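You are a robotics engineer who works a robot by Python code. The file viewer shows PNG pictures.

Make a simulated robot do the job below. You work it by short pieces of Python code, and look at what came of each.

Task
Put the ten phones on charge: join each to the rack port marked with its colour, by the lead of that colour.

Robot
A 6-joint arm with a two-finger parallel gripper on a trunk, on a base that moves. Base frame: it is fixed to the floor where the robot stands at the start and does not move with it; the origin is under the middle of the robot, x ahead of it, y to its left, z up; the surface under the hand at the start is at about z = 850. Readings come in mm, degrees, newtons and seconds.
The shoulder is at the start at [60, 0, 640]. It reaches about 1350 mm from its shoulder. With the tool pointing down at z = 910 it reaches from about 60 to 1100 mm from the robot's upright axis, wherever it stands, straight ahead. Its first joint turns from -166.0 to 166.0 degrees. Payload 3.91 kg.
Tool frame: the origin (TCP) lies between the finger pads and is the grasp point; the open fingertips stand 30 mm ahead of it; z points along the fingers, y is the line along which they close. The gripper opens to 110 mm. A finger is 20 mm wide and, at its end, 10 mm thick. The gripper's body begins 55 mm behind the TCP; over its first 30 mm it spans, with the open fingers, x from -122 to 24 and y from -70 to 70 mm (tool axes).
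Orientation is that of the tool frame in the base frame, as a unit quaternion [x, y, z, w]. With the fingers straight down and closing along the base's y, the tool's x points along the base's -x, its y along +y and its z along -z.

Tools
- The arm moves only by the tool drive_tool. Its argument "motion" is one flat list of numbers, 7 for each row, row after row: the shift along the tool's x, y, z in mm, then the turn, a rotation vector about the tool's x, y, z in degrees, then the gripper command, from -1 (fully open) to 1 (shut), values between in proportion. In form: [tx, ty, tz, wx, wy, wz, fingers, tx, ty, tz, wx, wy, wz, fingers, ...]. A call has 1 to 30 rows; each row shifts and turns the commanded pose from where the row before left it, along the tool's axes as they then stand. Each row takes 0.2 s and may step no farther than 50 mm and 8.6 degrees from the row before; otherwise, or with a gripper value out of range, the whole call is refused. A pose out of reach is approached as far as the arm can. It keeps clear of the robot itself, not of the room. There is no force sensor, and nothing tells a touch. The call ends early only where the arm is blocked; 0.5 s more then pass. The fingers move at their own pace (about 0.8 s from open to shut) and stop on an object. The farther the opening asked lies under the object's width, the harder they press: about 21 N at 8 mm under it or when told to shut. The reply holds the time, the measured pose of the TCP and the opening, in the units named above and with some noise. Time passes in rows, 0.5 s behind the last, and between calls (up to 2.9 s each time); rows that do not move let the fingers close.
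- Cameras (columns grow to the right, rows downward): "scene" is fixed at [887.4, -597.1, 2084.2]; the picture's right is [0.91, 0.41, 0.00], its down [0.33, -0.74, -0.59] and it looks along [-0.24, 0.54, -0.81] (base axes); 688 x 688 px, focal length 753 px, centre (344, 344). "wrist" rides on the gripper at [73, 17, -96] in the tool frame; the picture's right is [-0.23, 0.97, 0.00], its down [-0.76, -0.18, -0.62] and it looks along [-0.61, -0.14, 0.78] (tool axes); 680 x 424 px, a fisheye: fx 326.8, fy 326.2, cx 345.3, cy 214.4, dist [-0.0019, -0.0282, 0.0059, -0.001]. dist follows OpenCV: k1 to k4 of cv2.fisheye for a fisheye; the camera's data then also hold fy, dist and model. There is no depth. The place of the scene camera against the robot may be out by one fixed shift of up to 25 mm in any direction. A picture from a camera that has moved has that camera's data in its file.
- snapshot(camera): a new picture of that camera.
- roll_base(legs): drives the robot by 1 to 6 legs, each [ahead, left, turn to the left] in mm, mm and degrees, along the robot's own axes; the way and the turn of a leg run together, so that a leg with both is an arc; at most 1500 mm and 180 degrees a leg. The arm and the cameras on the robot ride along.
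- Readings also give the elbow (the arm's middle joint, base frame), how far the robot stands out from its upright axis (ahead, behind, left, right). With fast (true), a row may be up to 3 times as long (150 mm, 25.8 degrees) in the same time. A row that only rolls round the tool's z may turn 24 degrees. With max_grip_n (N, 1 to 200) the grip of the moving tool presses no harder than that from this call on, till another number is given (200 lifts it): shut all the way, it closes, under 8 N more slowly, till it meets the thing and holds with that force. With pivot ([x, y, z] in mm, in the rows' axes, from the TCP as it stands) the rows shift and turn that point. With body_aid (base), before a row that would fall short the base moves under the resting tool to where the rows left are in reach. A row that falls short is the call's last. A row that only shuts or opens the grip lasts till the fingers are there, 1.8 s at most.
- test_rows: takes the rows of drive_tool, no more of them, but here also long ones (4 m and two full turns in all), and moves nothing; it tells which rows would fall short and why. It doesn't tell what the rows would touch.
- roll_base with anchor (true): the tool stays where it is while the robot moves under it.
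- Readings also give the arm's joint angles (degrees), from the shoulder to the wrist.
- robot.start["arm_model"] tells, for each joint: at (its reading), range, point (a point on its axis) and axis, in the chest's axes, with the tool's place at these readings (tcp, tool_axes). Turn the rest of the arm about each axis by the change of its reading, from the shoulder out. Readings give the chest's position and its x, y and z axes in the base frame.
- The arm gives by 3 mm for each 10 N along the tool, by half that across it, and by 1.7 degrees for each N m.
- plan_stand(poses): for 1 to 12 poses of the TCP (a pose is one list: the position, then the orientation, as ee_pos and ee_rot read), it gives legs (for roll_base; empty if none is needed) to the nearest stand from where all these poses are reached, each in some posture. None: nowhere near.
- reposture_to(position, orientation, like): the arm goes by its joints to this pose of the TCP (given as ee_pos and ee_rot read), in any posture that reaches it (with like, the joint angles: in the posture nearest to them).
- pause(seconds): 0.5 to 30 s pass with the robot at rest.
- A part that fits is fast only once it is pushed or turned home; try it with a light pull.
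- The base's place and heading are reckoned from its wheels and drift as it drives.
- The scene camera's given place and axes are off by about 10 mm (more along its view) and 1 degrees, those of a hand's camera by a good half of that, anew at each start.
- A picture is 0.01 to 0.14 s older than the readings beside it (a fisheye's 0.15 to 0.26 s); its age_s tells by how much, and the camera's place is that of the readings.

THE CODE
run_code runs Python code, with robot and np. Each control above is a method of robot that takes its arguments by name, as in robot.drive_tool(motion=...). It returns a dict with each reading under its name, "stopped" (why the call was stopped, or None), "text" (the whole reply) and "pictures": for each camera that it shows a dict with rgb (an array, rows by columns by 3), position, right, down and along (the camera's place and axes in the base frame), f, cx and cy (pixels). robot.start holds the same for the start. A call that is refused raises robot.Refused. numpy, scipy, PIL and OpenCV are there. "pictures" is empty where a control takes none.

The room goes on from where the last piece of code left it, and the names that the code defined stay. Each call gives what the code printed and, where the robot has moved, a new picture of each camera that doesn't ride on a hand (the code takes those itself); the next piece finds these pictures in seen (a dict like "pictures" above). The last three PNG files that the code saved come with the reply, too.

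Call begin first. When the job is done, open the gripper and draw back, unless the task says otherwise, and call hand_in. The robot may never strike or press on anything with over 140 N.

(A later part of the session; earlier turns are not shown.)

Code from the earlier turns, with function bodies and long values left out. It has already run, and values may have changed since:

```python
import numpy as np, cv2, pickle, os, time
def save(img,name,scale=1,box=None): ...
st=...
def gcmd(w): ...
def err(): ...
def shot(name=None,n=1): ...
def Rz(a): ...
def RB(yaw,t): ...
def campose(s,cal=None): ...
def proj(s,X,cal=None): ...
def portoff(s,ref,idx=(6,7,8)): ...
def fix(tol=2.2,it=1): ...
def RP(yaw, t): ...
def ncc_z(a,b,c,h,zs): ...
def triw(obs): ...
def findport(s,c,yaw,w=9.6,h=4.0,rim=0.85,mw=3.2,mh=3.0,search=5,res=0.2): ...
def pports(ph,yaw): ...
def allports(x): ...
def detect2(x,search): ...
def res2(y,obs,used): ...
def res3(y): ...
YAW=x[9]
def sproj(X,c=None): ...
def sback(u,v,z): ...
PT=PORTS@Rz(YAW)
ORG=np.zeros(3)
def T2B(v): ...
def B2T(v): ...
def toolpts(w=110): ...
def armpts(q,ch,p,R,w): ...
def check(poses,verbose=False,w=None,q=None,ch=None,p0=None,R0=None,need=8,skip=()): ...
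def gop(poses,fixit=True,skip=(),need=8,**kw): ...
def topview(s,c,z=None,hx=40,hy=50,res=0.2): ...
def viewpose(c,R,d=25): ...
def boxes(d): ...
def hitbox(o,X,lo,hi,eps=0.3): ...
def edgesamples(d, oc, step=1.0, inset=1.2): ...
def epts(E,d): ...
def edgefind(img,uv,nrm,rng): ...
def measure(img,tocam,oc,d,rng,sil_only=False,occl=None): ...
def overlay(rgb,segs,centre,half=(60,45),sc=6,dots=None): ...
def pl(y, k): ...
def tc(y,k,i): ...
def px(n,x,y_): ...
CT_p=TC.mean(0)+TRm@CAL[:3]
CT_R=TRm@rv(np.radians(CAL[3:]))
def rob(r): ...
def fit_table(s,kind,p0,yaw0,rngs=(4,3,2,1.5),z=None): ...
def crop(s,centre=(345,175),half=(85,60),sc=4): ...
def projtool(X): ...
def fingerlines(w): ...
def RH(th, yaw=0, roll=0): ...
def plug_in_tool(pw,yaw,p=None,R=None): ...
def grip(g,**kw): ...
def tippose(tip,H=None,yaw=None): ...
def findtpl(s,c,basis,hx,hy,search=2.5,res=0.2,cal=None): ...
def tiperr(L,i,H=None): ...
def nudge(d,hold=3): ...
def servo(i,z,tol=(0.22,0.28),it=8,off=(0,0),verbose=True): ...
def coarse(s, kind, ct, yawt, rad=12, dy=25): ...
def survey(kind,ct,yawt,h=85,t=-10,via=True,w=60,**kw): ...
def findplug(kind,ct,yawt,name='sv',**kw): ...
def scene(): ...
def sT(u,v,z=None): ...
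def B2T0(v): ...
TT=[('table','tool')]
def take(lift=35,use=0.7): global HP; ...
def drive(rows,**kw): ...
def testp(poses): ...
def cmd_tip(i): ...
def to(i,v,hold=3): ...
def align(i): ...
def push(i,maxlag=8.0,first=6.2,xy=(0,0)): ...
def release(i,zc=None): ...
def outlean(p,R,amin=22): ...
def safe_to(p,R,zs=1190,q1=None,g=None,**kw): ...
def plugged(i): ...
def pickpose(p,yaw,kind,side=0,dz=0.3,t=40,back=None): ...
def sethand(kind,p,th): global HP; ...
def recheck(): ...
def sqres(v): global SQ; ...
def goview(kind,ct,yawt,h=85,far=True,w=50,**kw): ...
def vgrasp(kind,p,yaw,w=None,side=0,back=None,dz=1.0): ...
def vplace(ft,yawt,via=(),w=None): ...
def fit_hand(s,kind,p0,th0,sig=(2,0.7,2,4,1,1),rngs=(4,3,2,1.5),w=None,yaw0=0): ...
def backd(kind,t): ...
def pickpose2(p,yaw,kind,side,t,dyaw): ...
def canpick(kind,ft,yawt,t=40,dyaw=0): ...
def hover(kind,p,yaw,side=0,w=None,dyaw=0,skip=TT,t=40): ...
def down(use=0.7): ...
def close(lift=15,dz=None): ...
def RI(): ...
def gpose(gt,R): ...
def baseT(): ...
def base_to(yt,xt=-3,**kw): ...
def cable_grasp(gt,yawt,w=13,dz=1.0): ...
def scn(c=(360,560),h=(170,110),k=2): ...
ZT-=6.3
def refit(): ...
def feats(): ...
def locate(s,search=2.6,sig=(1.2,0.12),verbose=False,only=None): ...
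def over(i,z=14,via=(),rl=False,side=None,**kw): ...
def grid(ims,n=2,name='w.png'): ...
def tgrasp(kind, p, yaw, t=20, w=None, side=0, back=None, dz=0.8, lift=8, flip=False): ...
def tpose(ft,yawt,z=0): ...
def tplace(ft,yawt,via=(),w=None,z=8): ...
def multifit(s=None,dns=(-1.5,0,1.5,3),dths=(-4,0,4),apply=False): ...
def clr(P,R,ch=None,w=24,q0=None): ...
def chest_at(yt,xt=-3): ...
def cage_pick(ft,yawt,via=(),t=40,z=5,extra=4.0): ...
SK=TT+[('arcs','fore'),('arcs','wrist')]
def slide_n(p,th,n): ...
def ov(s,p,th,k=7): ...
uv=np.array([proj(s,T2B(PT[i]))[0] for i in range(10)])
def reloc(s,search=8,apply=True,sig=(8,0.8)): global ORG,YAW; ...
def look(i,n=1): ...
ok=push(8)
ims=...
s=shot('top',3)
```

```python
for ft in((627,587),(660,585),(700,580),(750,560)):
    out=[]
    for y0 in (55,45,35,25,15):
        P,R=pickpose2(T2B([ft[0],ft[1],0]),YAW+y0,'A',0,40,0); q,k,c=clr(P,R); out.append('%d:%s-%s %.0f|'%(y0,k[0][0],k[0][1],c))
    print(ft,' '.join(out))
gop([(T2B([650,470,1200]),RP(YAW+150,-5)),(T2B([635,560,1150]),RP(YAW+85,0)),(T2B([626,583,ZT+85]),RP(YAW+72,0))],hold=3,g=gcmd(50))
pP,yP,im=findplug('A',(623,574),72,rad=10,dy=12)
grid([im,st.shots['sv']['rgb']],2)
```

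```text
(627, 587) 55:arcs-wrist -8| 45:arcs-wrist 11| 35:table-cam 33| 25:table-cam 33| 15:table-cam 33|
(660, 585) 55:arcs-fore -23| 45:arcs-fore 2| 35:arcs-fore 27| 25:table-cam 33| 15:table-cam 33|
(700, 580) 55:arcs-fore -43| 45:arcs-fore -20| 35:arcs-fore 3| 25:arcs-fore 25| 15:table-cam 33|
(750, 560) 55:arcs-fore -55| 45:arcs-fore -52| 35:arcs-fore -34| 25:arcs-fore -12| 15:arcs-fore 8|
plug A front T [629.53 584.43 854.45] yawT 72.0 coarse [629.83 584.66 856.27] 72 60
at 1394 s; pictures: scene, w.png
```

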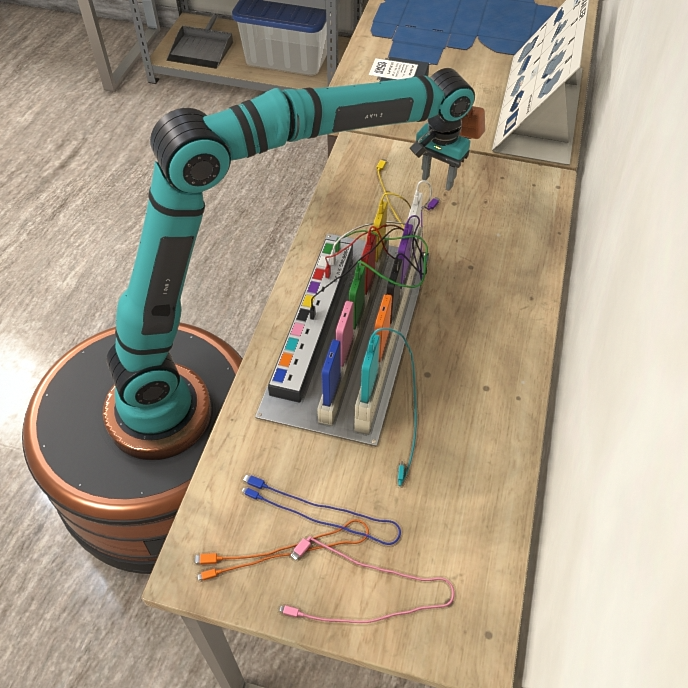

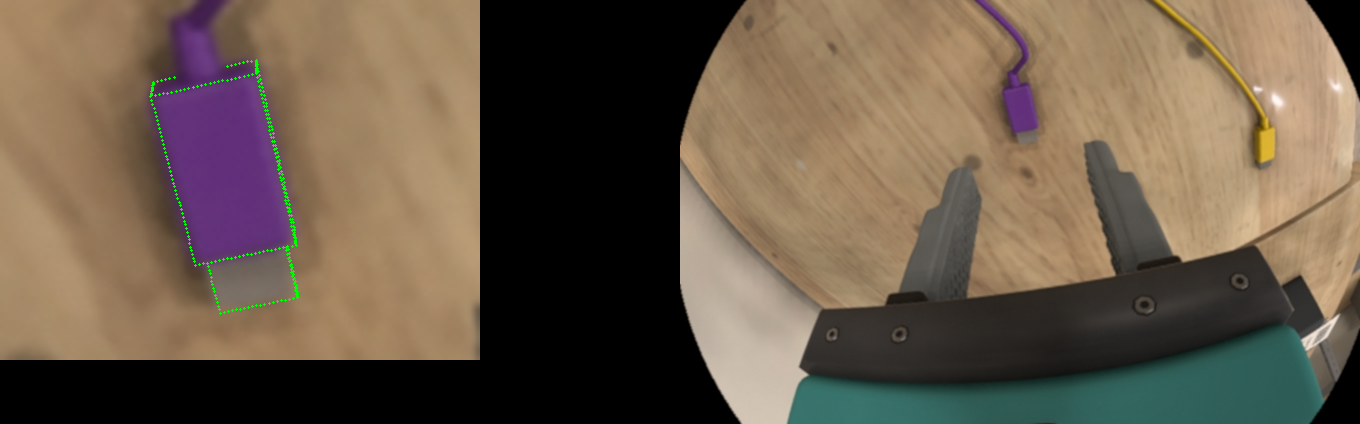

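```python
P,R=pickpose2(T2B([644,575,0]),YAW+36,'A',0,40,0); print(clr(P,R)[:2])
ims=tgrasp('A',pP,yP,t=15,w=22,back=9.0,dz=0.3,lift=4)
ims.append(cage_pick((644,575),36,z=3))
grid(ims+[crop(st.shots['pre'],(345,165),(45,36),5)],2)
```

```text
(array([-50.66,   4.01, 111.02,  -7.41,  25.2 ,  10.48]), (('arcs', np.str_('wrist')), 20.0))
opening 15.4
caged: gap 2.1 [-0.42  1.35 -0.7   0.57  8.08 -0.29] a 18.1 opening 18.6
at 1406 s; pictures: scene, w.png
```

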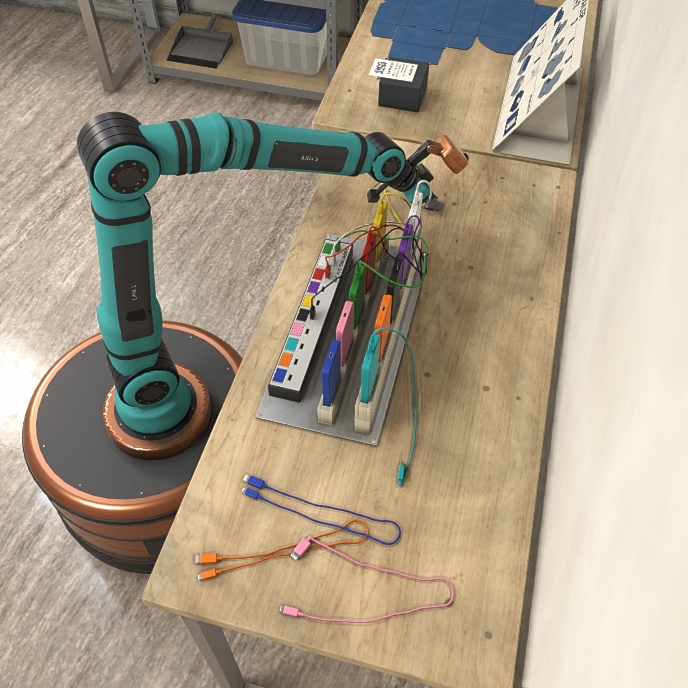

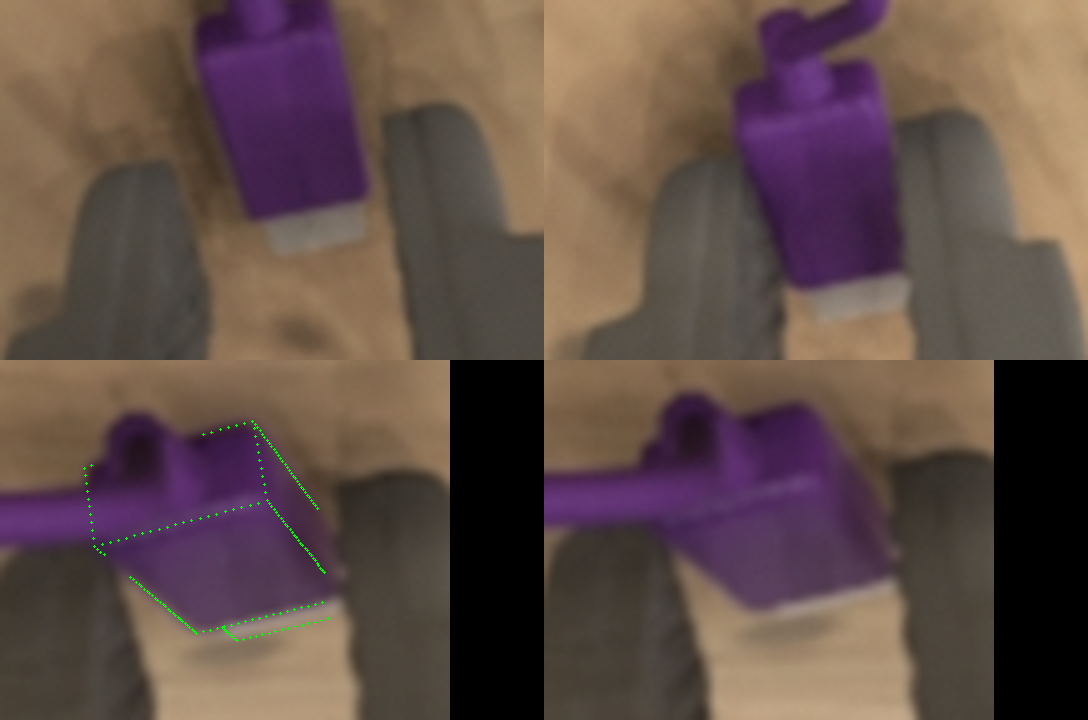

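```python
c=close(dz=2.2); res=multifit(dns=(-1,0,1.5),dths=(-2,2)); sethand('A',res[0]['p'],res[0]['th']+0.3)
W=[gpose([670,565,930],RP(YAW+38,22)),gpose([740,500,1030],RP(YAW+70,3)),gpose([745,400,1150],RP(YAW+120,-8)),gpose([700,320,1190],RB(YAW-15,25)),gpose([620,300,1190],RB(YAW-3,40))]
print(testp(W)); gop(W,skip=SK,step=22,hold=2); a=scn((385,240),(100,90),3)
grid([c,res[0]['im'],a,shot('cur')['rgb']],2)
```

```text
opening 15.1 15.1 a 18.1 in hand [ 0.04  0.02 -0.31 -1.16  0.64 -0.35]
26.6 p [-6.33  0.01 39.19] th 49.2 a 18.4 n 3.7 [ 0.54 -0.38]
25.5 p [-6.38 -0.01 39.3 ] th 49.2 a 18.5 n 3.7 [ 0.55 -0.37]
25.1 p [-6.06  0.03 38.78] th 47.7 a 17.8 n 4.3 [ 0.45 -0.19]
24.9 p [-6.16  0.01 38.99] th 48.5 a 18.1 n 4.0 [ 0.57 -0.3 ]
23.8 p [-5.57 -0.34 39.84] th 46.8 a 18.1 n 3.5 [-0.14 -0.19]
every row is in reach
at 1418 s; pictures: scene, w.png
```

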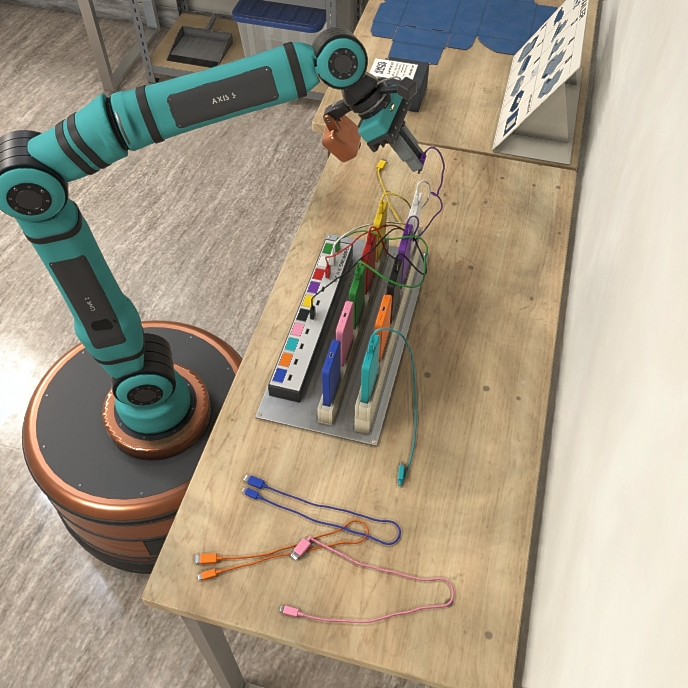

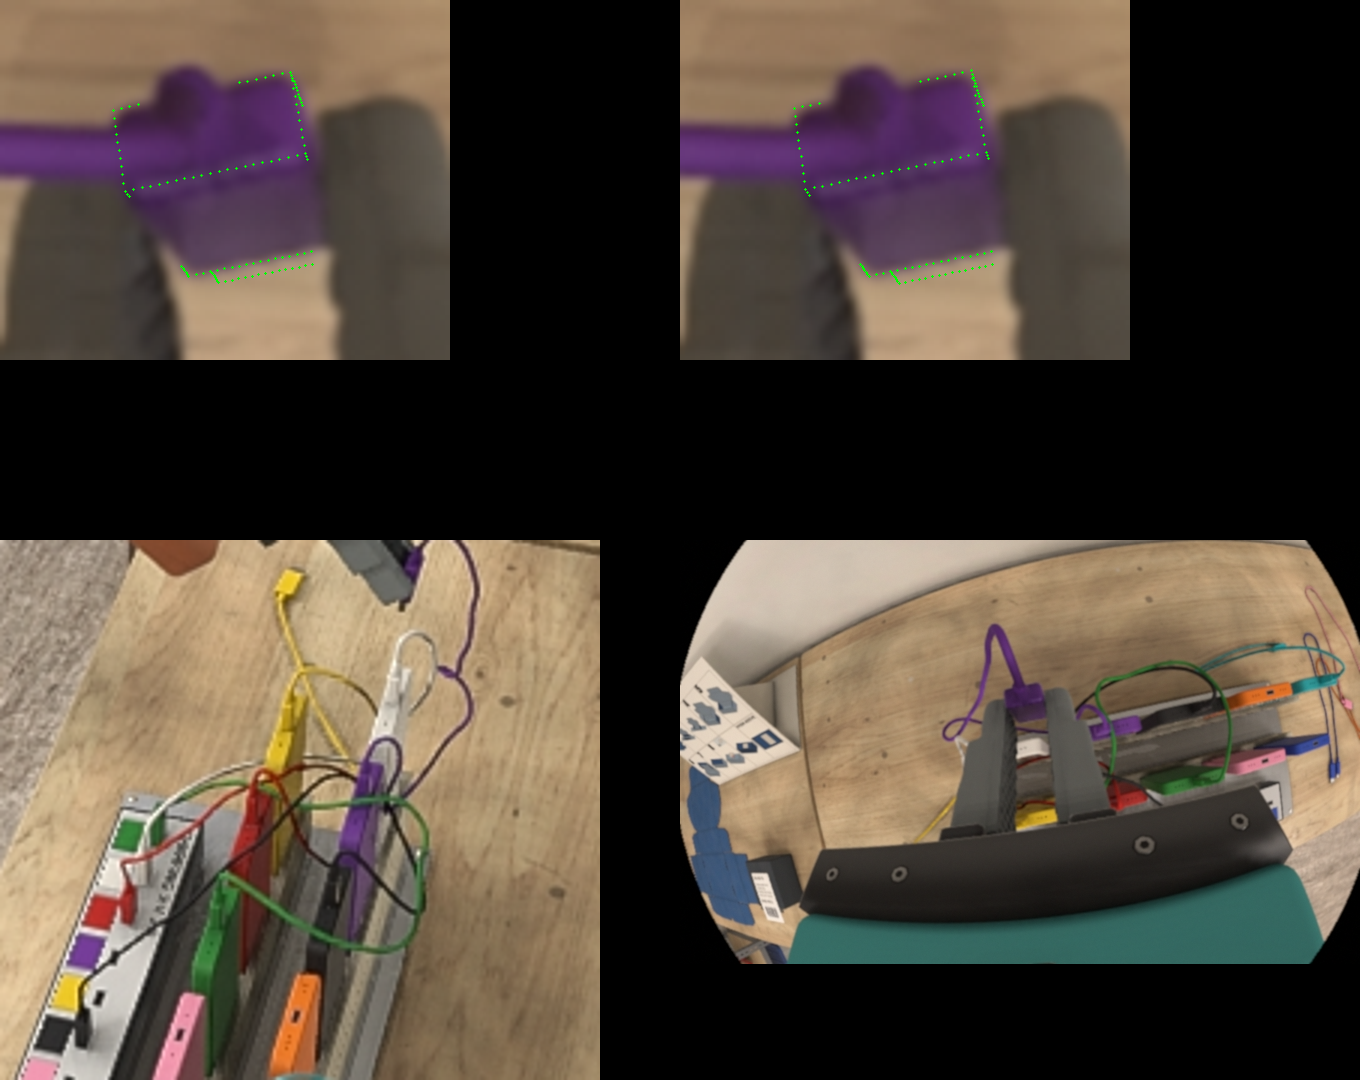

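```python
W=[gpose([560,265,1180],RI()),gpose([500,228,1120],RI()),gpose([462,219,1030],RI()),tippose(T2B(PT[6]+[0,0,40]))]
print(testp(W)); gop(W,step=18,hold=3); print(st.r['joint angles'])
s=shot('cur',3); reloc(s,sig=(8,0.12)); res=multifit(s,dns=(-1,0,1),dths=(-2,0,2))
grid([scn((385,260),(100,90),4),s['rgb'],res[0]['im']],2)
```

```text
every row is in reach
[-41.8, -33.5, 0.0, 134.1, -37.9, 41.2, -127.3]
reloc shift [-2.92 -0.17  0.35 -0.01 -0.04 -0.  ] marks 9 1
28.9 p [-6.45  0.01 39.08] th 49.6 a 18.4 n 3.7 [0.67 0.12]
28.8 p [-6.29 -0.02 38.8 ] th 49.5 a 18.1 n 3.9 [0.49 0.06]
28.3 p [-6.38  0.04 38.99] th 49.5 a 18.3 n 3.8 [0.64 0.07]
27.9 p [-6.24  0.04 38.76] th 49.4 a 18.0 n 3.9 [0.54 0.06]
27.8 p [-6.37  0.02 38.94] th 49.6 a 18.3 n 3.8 [0.63 0.09]
at 1425 s; pictures: scene, w.png
```

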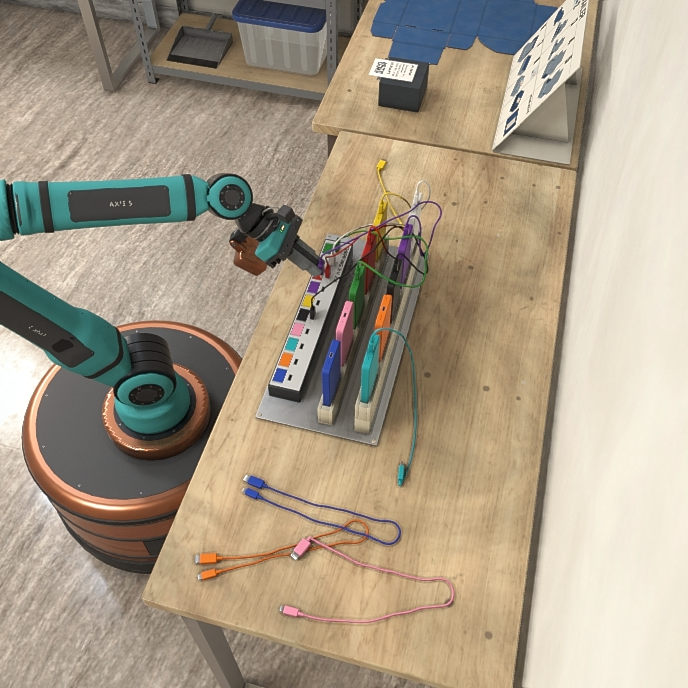

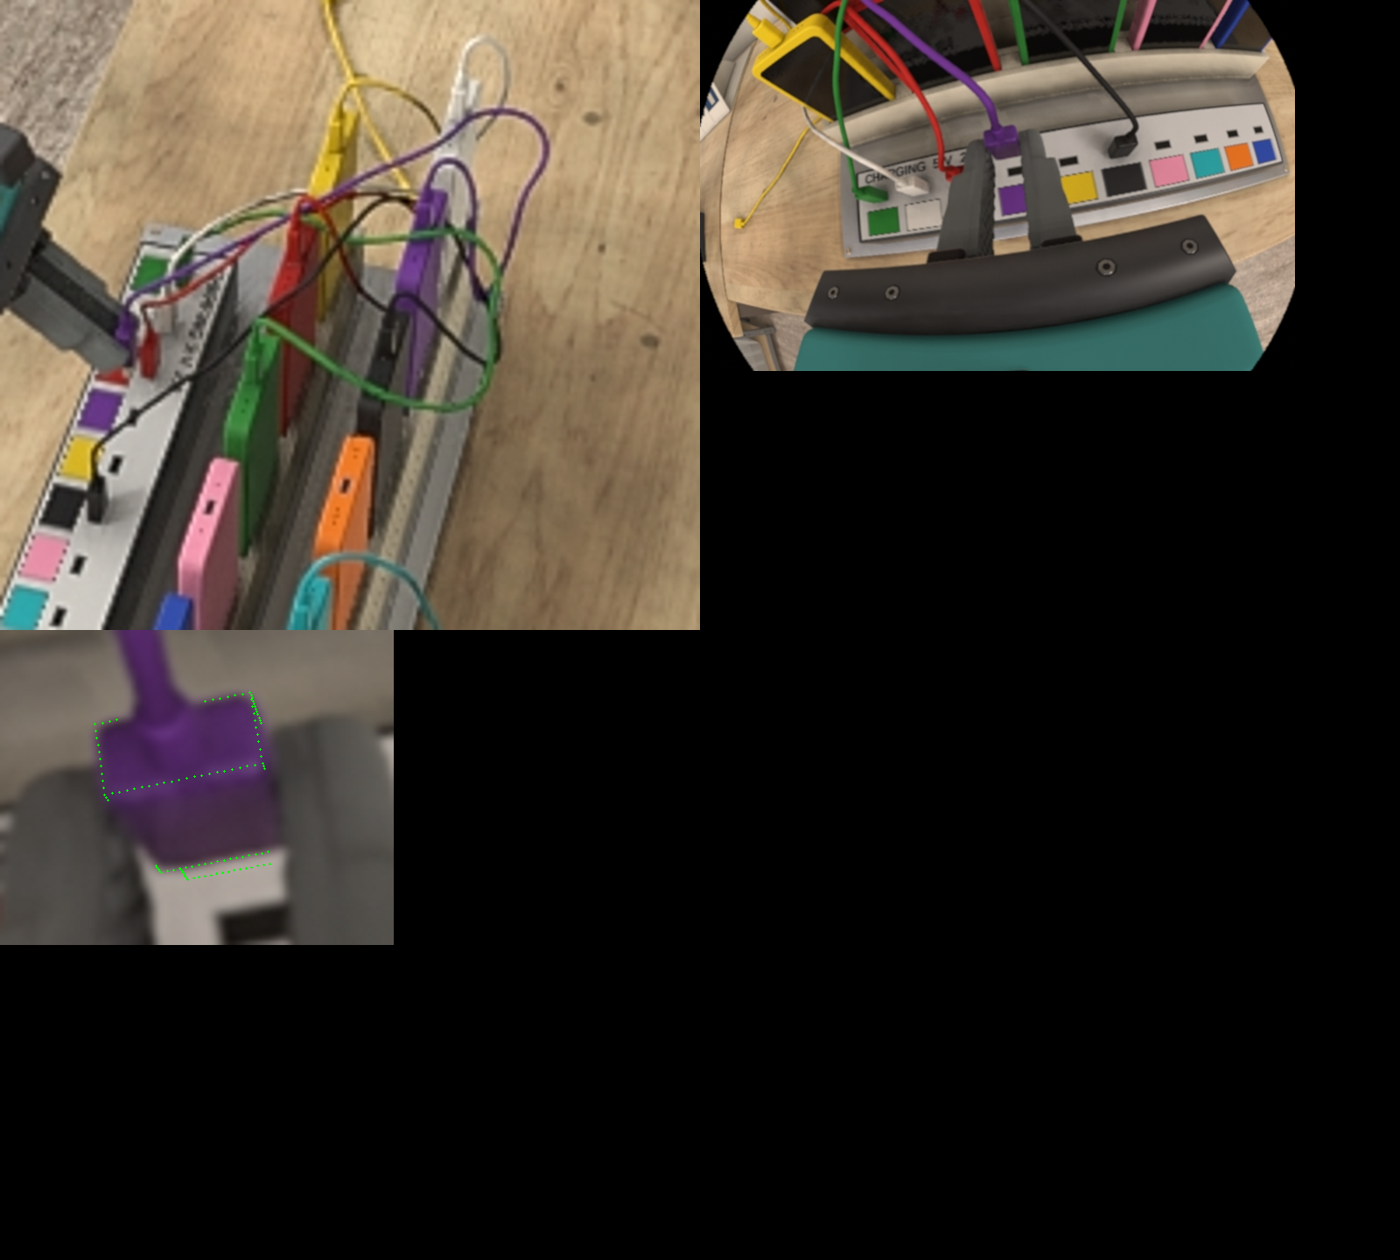

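```python
sethand('A',res[0]['p'],res[0]['th']+0.4)
ims=over(6); ok=push(6); ims.append(crop(st.s,(345,170),(60,45),5))
if ok: ims+=release(6); plugged(6)
grid(ims,2)
```

```text
aligned [0.42 0.54 2.67] sd [0.07 0.06 0.13] marks 9 0 scatter [0.21 0.48 0.45] rot [-0.11 -0.07 -0.18]
['slot0', 'slot1', 'slot2', 'slot3', 'slot5', 'sq1', 'sq2', 'sq4', 'sq9']
seated 0.8:(0.6 1.1 0.9) -0.7:(0.4 1.0 -0.1) -2.2:(1.0 0.7 -2.0) -3.7:(0.5 0.2 -2.8) -5.2:(0.6 0.3 -3.6) -7.2:(0.6 -0.0 -4.8) -9.2:(0.6 0.0 -5.6) -11.2:(0.6 0.0 -7.6) -13.2:(0.6 0.1 -8.9) -15.2:(0.6 0.1 -10.4) -17.2:(0.6 0.1 -10.5) -19.2:(0.7 0.2 -10.5)
at 1444 s; pictures: scene, w.png
```

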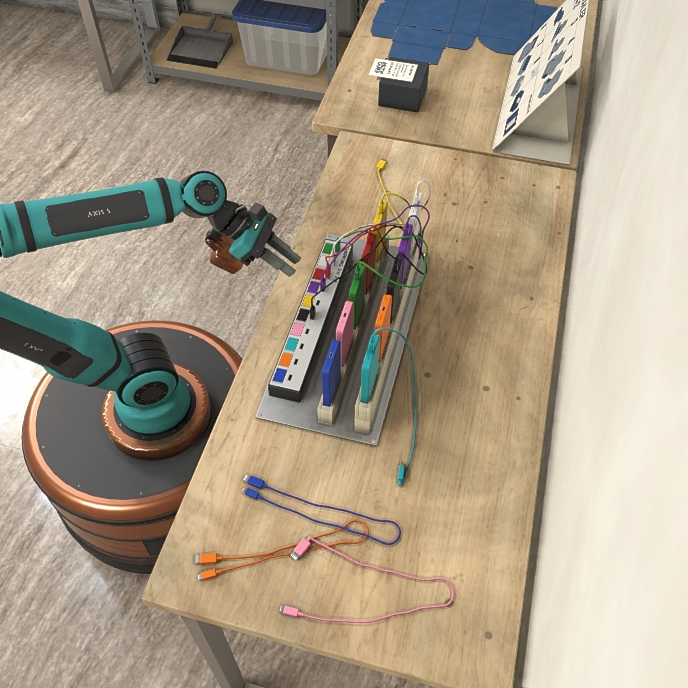

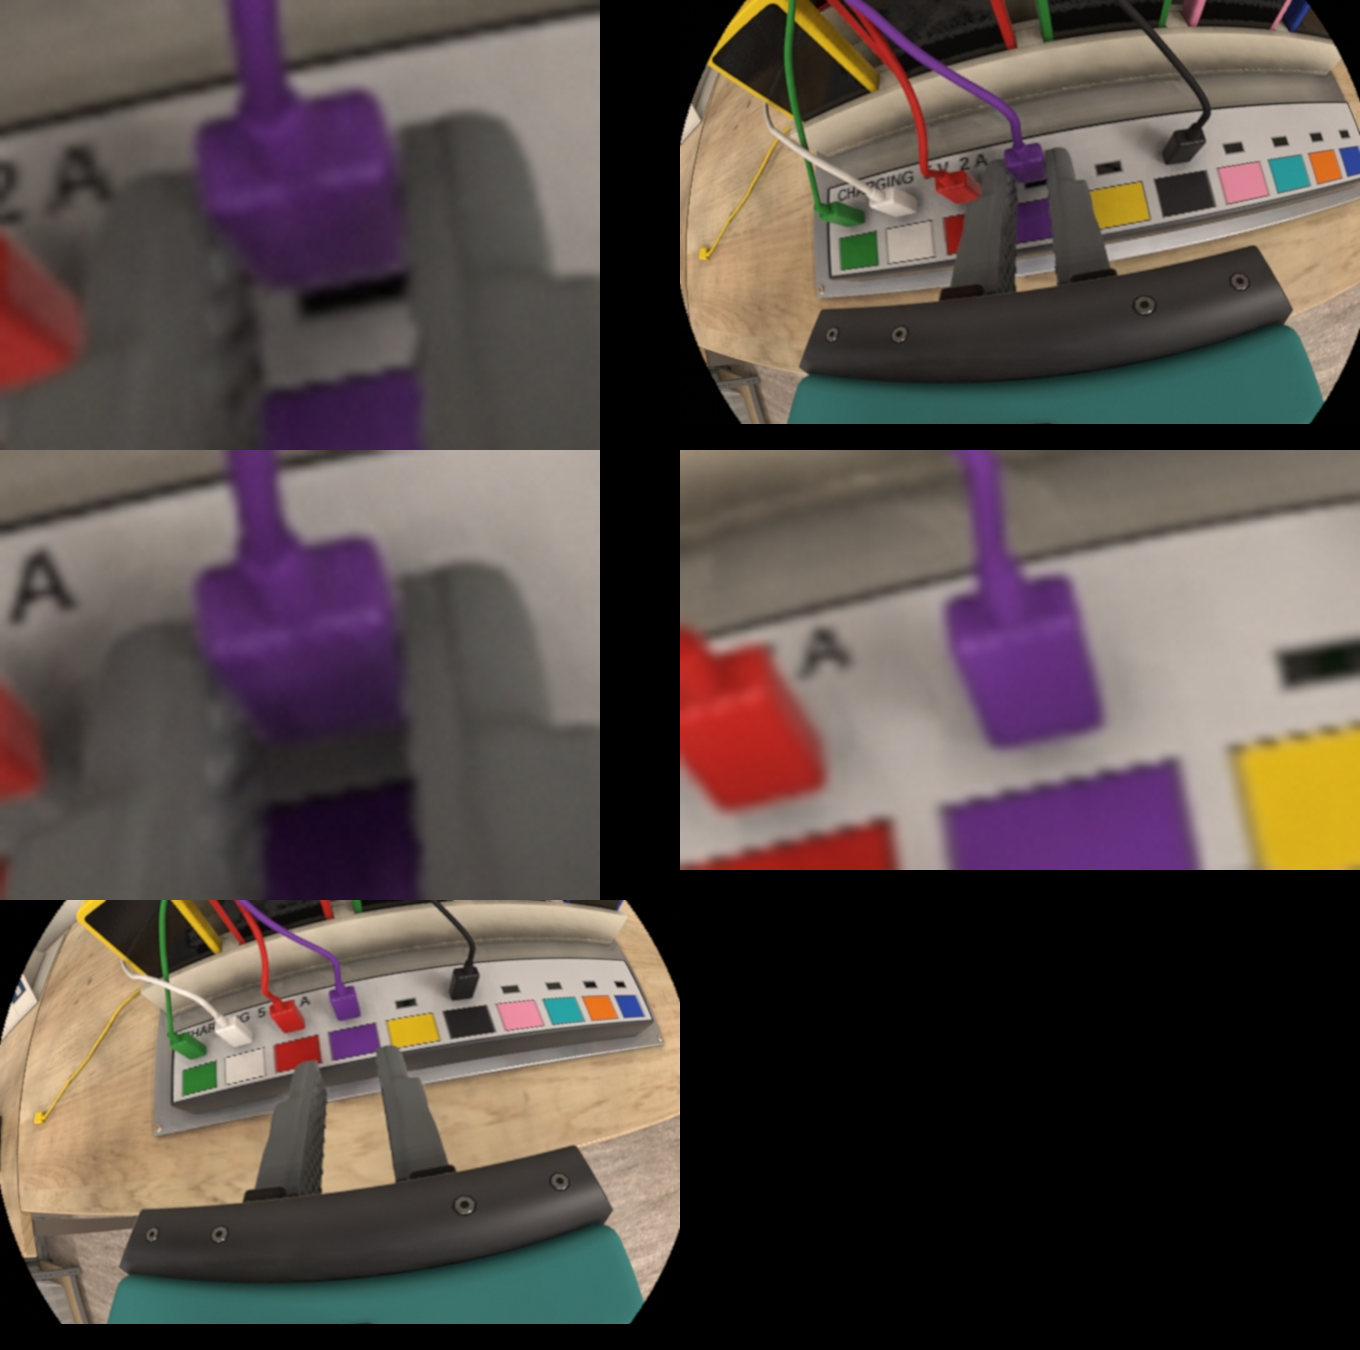

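```python
gop([(T2B([400,230,1080]),RB(YAW,45)),(T2B([450,400,1200]),RB(YAW,25)),(T2B([500,500,1120]),RB(YAW-40,15))],g=gcmd(100),hold=3)
s=shot('top',3); save(cv2.resize(s['rgb'],None,fx=2,fy=2,interpolation=cv2.INTER_CUBIC),'a.png')
print(st.r['joint angles'])
```

```text
[-58.0, 1.5, 0.0, 84.2, -15.2, 93.6, -92.8]
at 1449 s; pictures: scene, a.png
```

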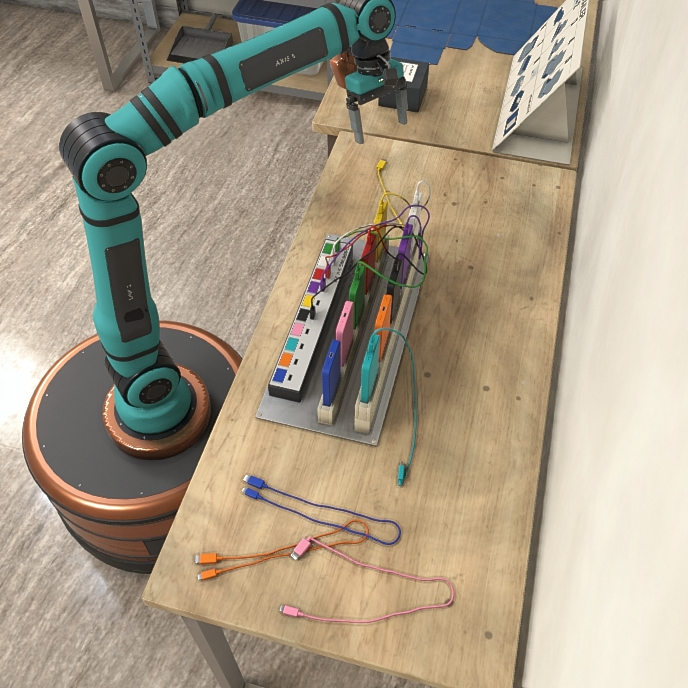

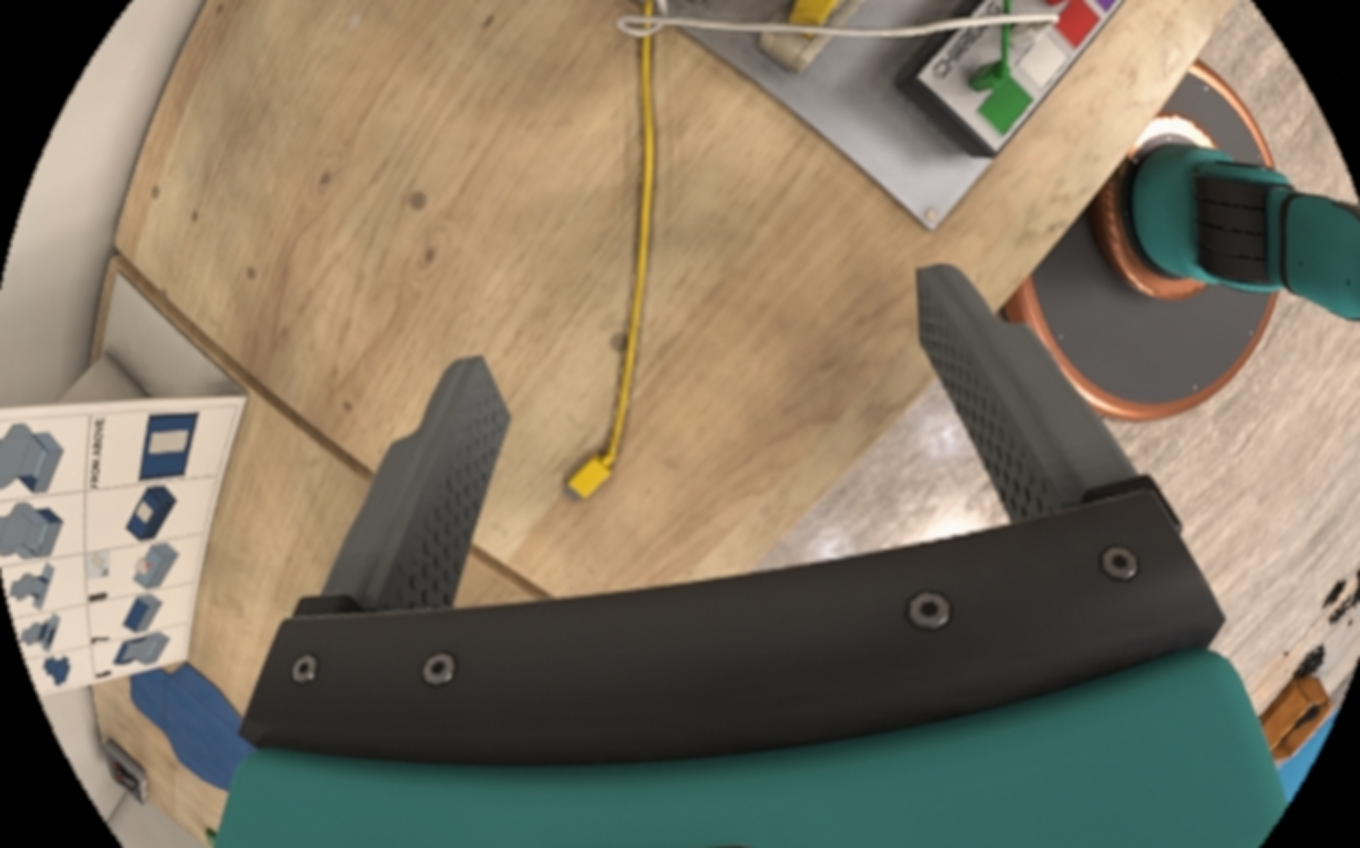

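```python
gop([(T2B([490,620,1050]),RP(YAW+105,0)),(T2B([476,685,ZT+85]),RP(YAW+87,0))],hold=3,g=gcmd(50),skip=TT)
pP,yP,im=findplug('A',(476,676),87,rad=10,dy=14)
a=hover('A',pP,yP,skip=SK); b=down(); c=close(dz=float(np.clip(st.pick['gap']+0.3,2.0,3.0))); res=multifit(dns=(-1,0,1.5),dths=(-2,2))
grid([im,a,b,c,res[0]['im']],3)
```

```text
plug A front T [473.37 686.88 854.45] yawT 82.6 coarse [472.98 687.36 856.27] 85 122
hover: plug seen off by [-0.6  -0.87  1.25] yaw 0.2 read [ 0.22  0.56 -1.11] [-57.8, 2.8, 0.0, 111.2, 37.4, 37.4, -59.1]
before closing: gap 2.2 [ 0.27 -1.63  0.1  -0.12 -0.52 -3.63]
opening 14.9 14.9 a 18.8 in hand [ 0.19  0.1   0.39  1.57  0.73 -0.23]
25.9 p [-6.57 -0.2  40.15] th 49.0 a 19.2 n 3.2 [ 0.12 -0.27]
25.4 p [-7.52  0.19 39.35] th 51.7 a 19.5 n 3.5 [ 0.76 -0.29]
23.7 p [-7.25  0.28 38.97] th 49.4 a 18.9 n 4.4 [0.76 0.08]
22.6 p [-7.55  0.1  39.3 ] th 52.1 a 19.6 n 3.4 [ 0.65 -0.26]
22.2 p [-7.41 -0.08 39.08] th 52.0 a 19.3 n 3.6 [ 0.4  -0.21]
at 1459 s; pictures: scene, w.png
```

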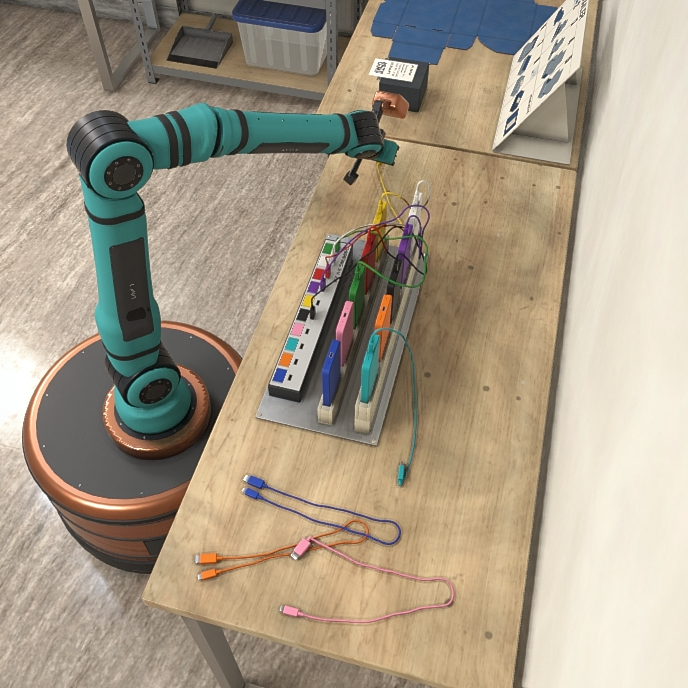

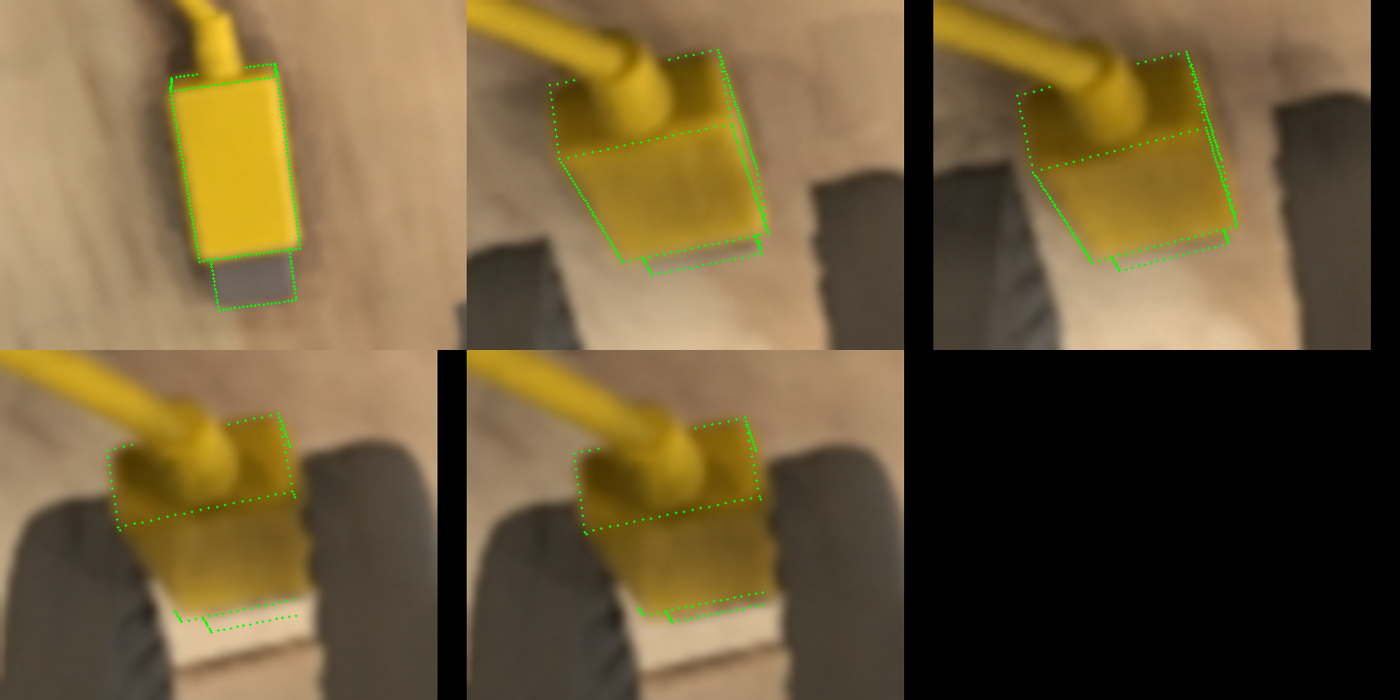

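```python
sethand('A',[-6.8,0,39.7],50.3)
W=[gpose([476,675,930],RP(YAW+84,28)),gpose([495,580,1070],RP(YAW+105,6)),gpose([505,470,1140],RB(YAW-30,15)),gpose([510,350,1150],RB(YAW-8,38)),gpose([500,270,1130],RI())]
print(testp(W)); gop(W,skip=SK,step=20,hold=2); a=scn((385,240),(100,90),3)
W=[gpose([475,200,1080],RI()),gpose([458,181,1020],RI()),tippose(T2B(PT[5]+[0,0,40]))]
print(testp(W)); gop(W,step=15,hold=3); print(st.r['joint angles'])
s=shot('cur',3); reloc(s,sig=(8,0.12)); res=multifit(s,dns=(-1,0,1),dths=(-2,0,2))
grid([a,scn((385,260),(100,90),3),s['rgb'],res[0]['im']],2)
```

```text
every row is in reach
every row is in reach
[-33.8, -35.6, 0.0, 135.3, -31.4, 36.7, -138.0]
reloc shift [ 0.89  0.91  0.65  0.03 -0.03  0.05] marks 9 0
29.6 p [-7.36  0.17 39.52] th 53.2 a 19.6 n 2.8 [ 0.1  -0.02]
28.8 p [-7.18  0.29 39.35] th 49.4 a 19.1 n 4.1 [ 0.21 -0.  ]
28.8 p [-7.22  0.18 39.31] th 52.8 a 19.3 n 3.0 [0.48 0.28]
28.4 p [-7.13  0.31 39.29] th 49.3 a 19.0 n 4.1 [0.25 0.01]
27.8 p [-7.2   0.3  39.41] th 49.3 a 19.2 n 4.1 [0.22 0.02]
at 1473 s; pictures: scene, w.png
```

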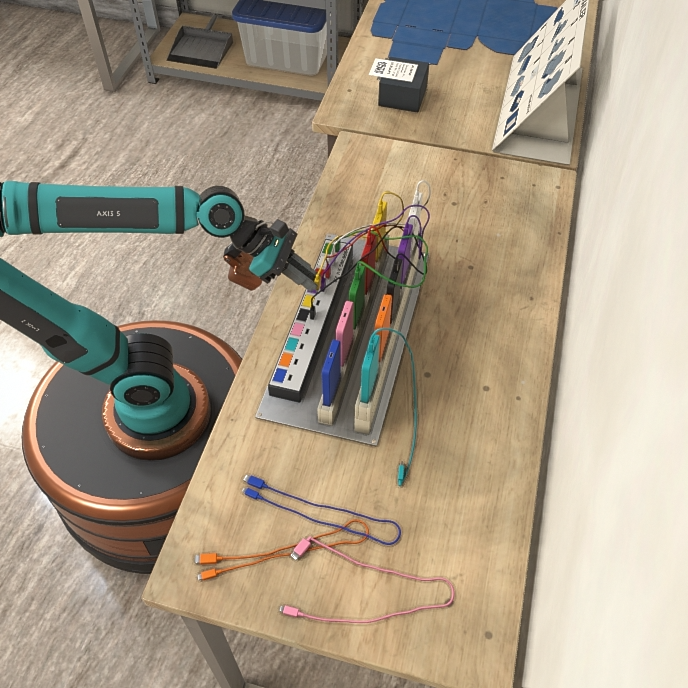

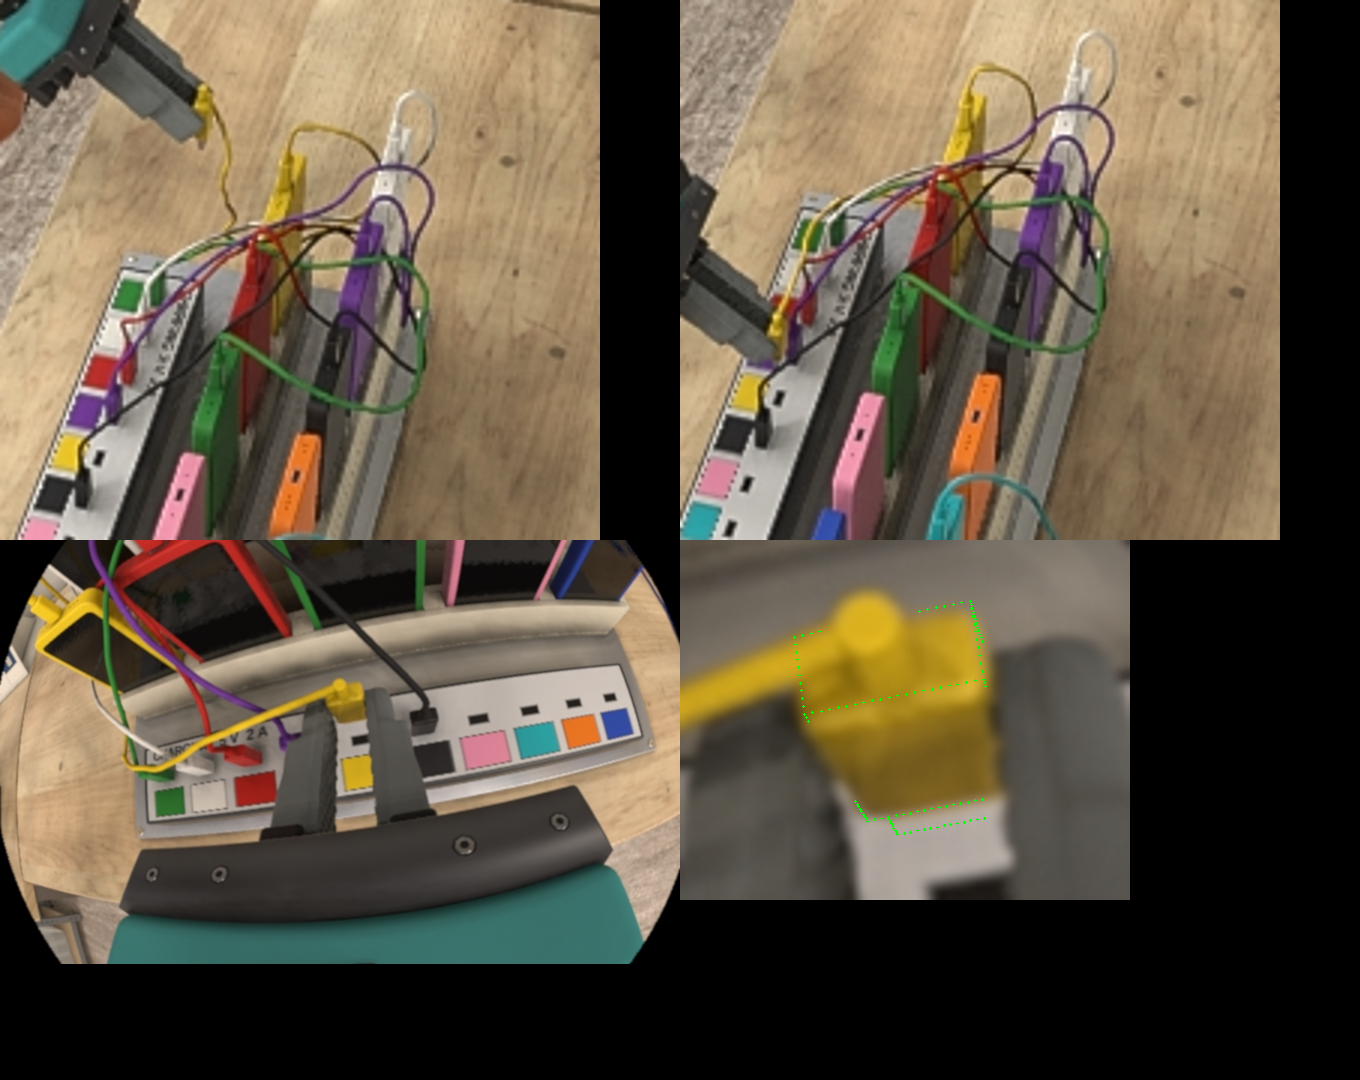

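```python
sethand('A',[-7.1,0,39.4],49.8)
ims=over(5); ok=push(5); ims.append(crop(st.s,(345,170),(60,45),5))
if ok: ims+=release(5); plugged(5)
grid(ims,2)
```

```text
aligned [-0.15  0.4   2.33] sd [0.06 0.07 0.1 ] marks 9 0 scatter [0.19 0.25 0.14] rot [ 0.03 -0.1   0.13]
['slot0', 'slot1', 'slot2', 'slot3', 'sq0', 'sq1', 'sq2', 'sq7', 'sq9']
seated 0.8:(-0.3 0.0 0.9) -0.7:(-0.1 -0.2 -1.1) -2.2:(-0.1 -0.3 -2.0) -3.7:(-0.1 -0.2 -2.7) -5.2:(-0.2 -0.2 -3.5) -7.2:(-0.1 -0.3 -4.3) -9.2:(-0.2 -0.3 -6.7) -11.2:(-0.2 -0.2 -8.7) -13.2:(-0.2 -0.1 -8.7) -15.2:(-0.1 -0.1 -8.8) -17.2:(-0.2 -0.1 -8.9)
at 1492 s; pictures: scene, w.png
```

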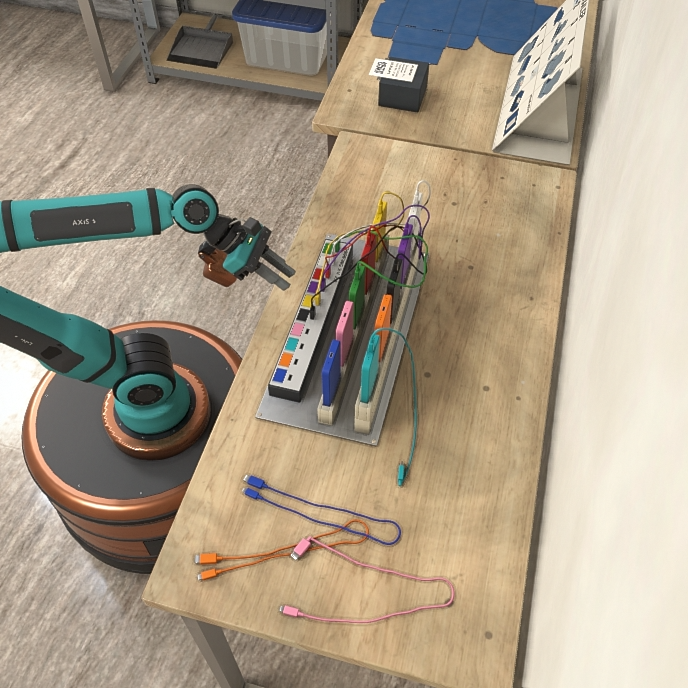

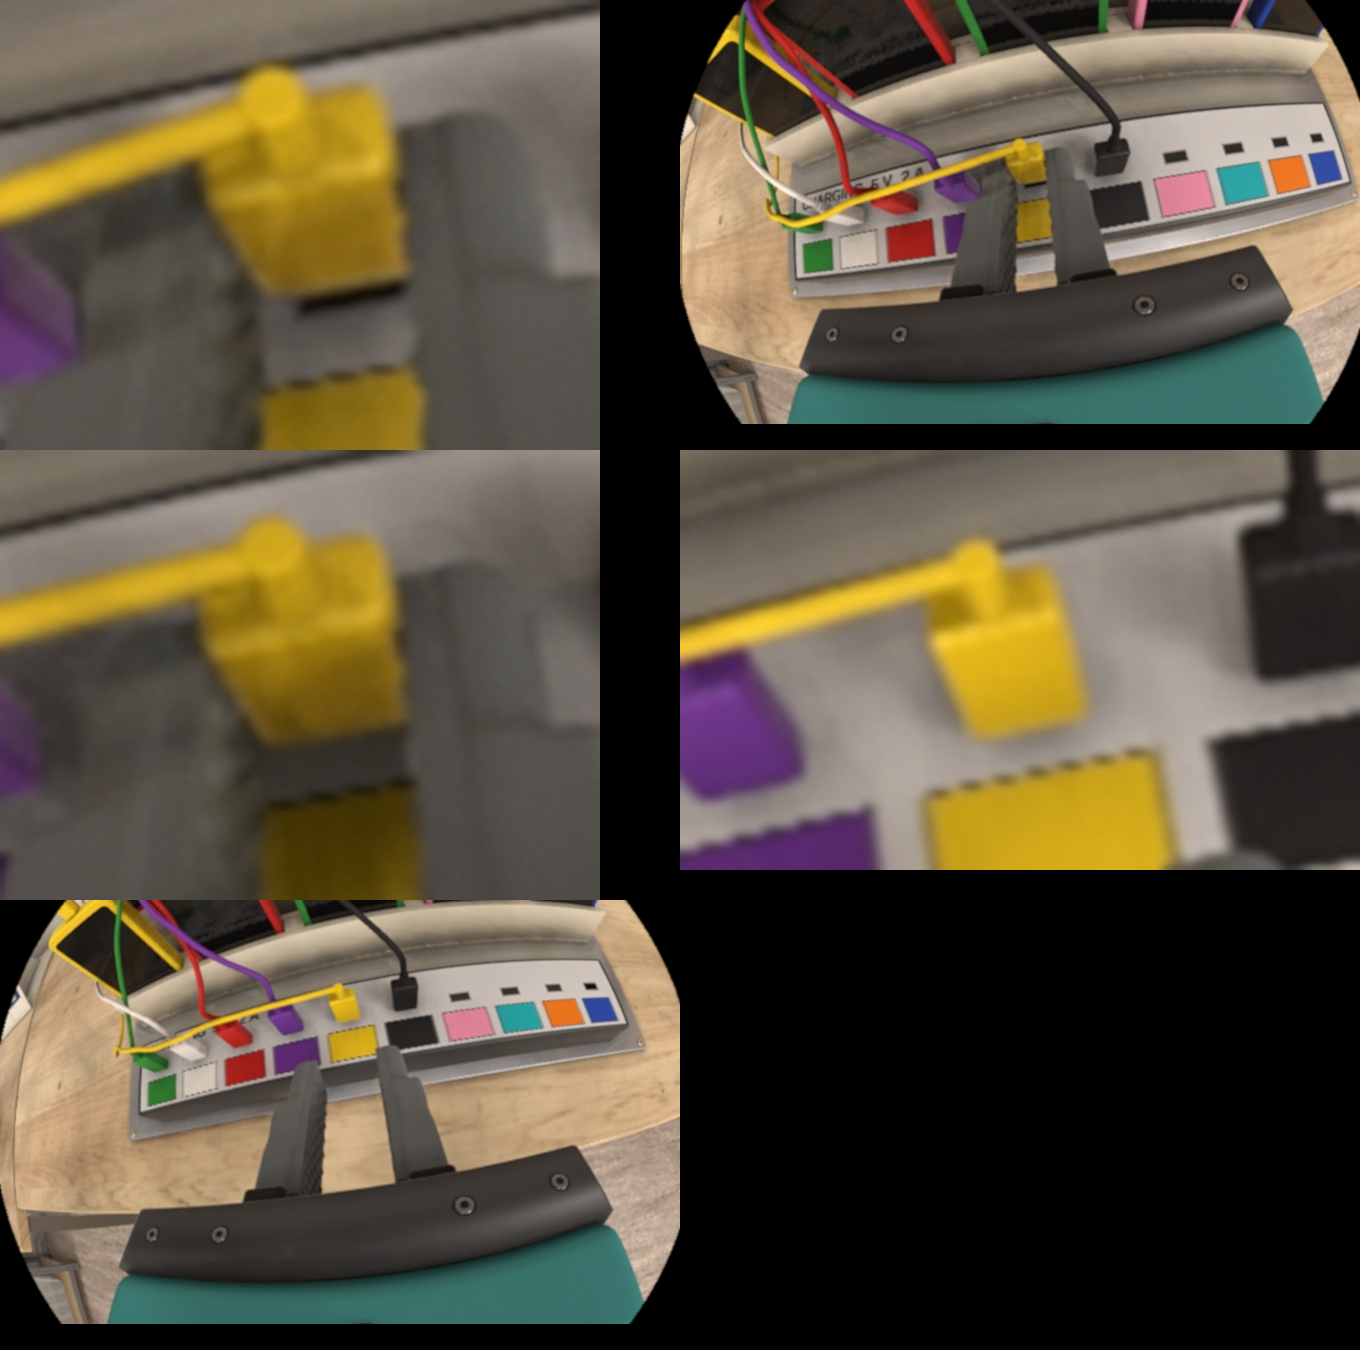

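```python
gop([(T2B([400,181,1080]),RB(YAW,45)),(T2B([450,230,1230]),RB(YAW,20)),(T2B([480,150,1250]),RP(YAW+90,0)),(T2B([480,90,1250]),RP(YAW,0))],g=gcmd(100),hold=2)
base_to(-338)
gop([(T2B([380,-560,1200]),RP(YAW-50,10))],hold=3)
s=shot('floor',2); save(cv2.resize(s['rgb'],None,fx=2,fy=2,interpolation=cv2.INTER_CUBIC),'a.png')
print({k:v for k,v in st.r.items() if 'out' in k})
```

```text
base now (array([ -10.09, -336.6 ]), np.float64(-10.121778200504412))
{"joints allow a turn about the tool's z of": [150.0, -190.0], 'stands out': [520.0, 305.0, 305.0, 305.0]}
at 1508 s; pictures: scene, a.png
```

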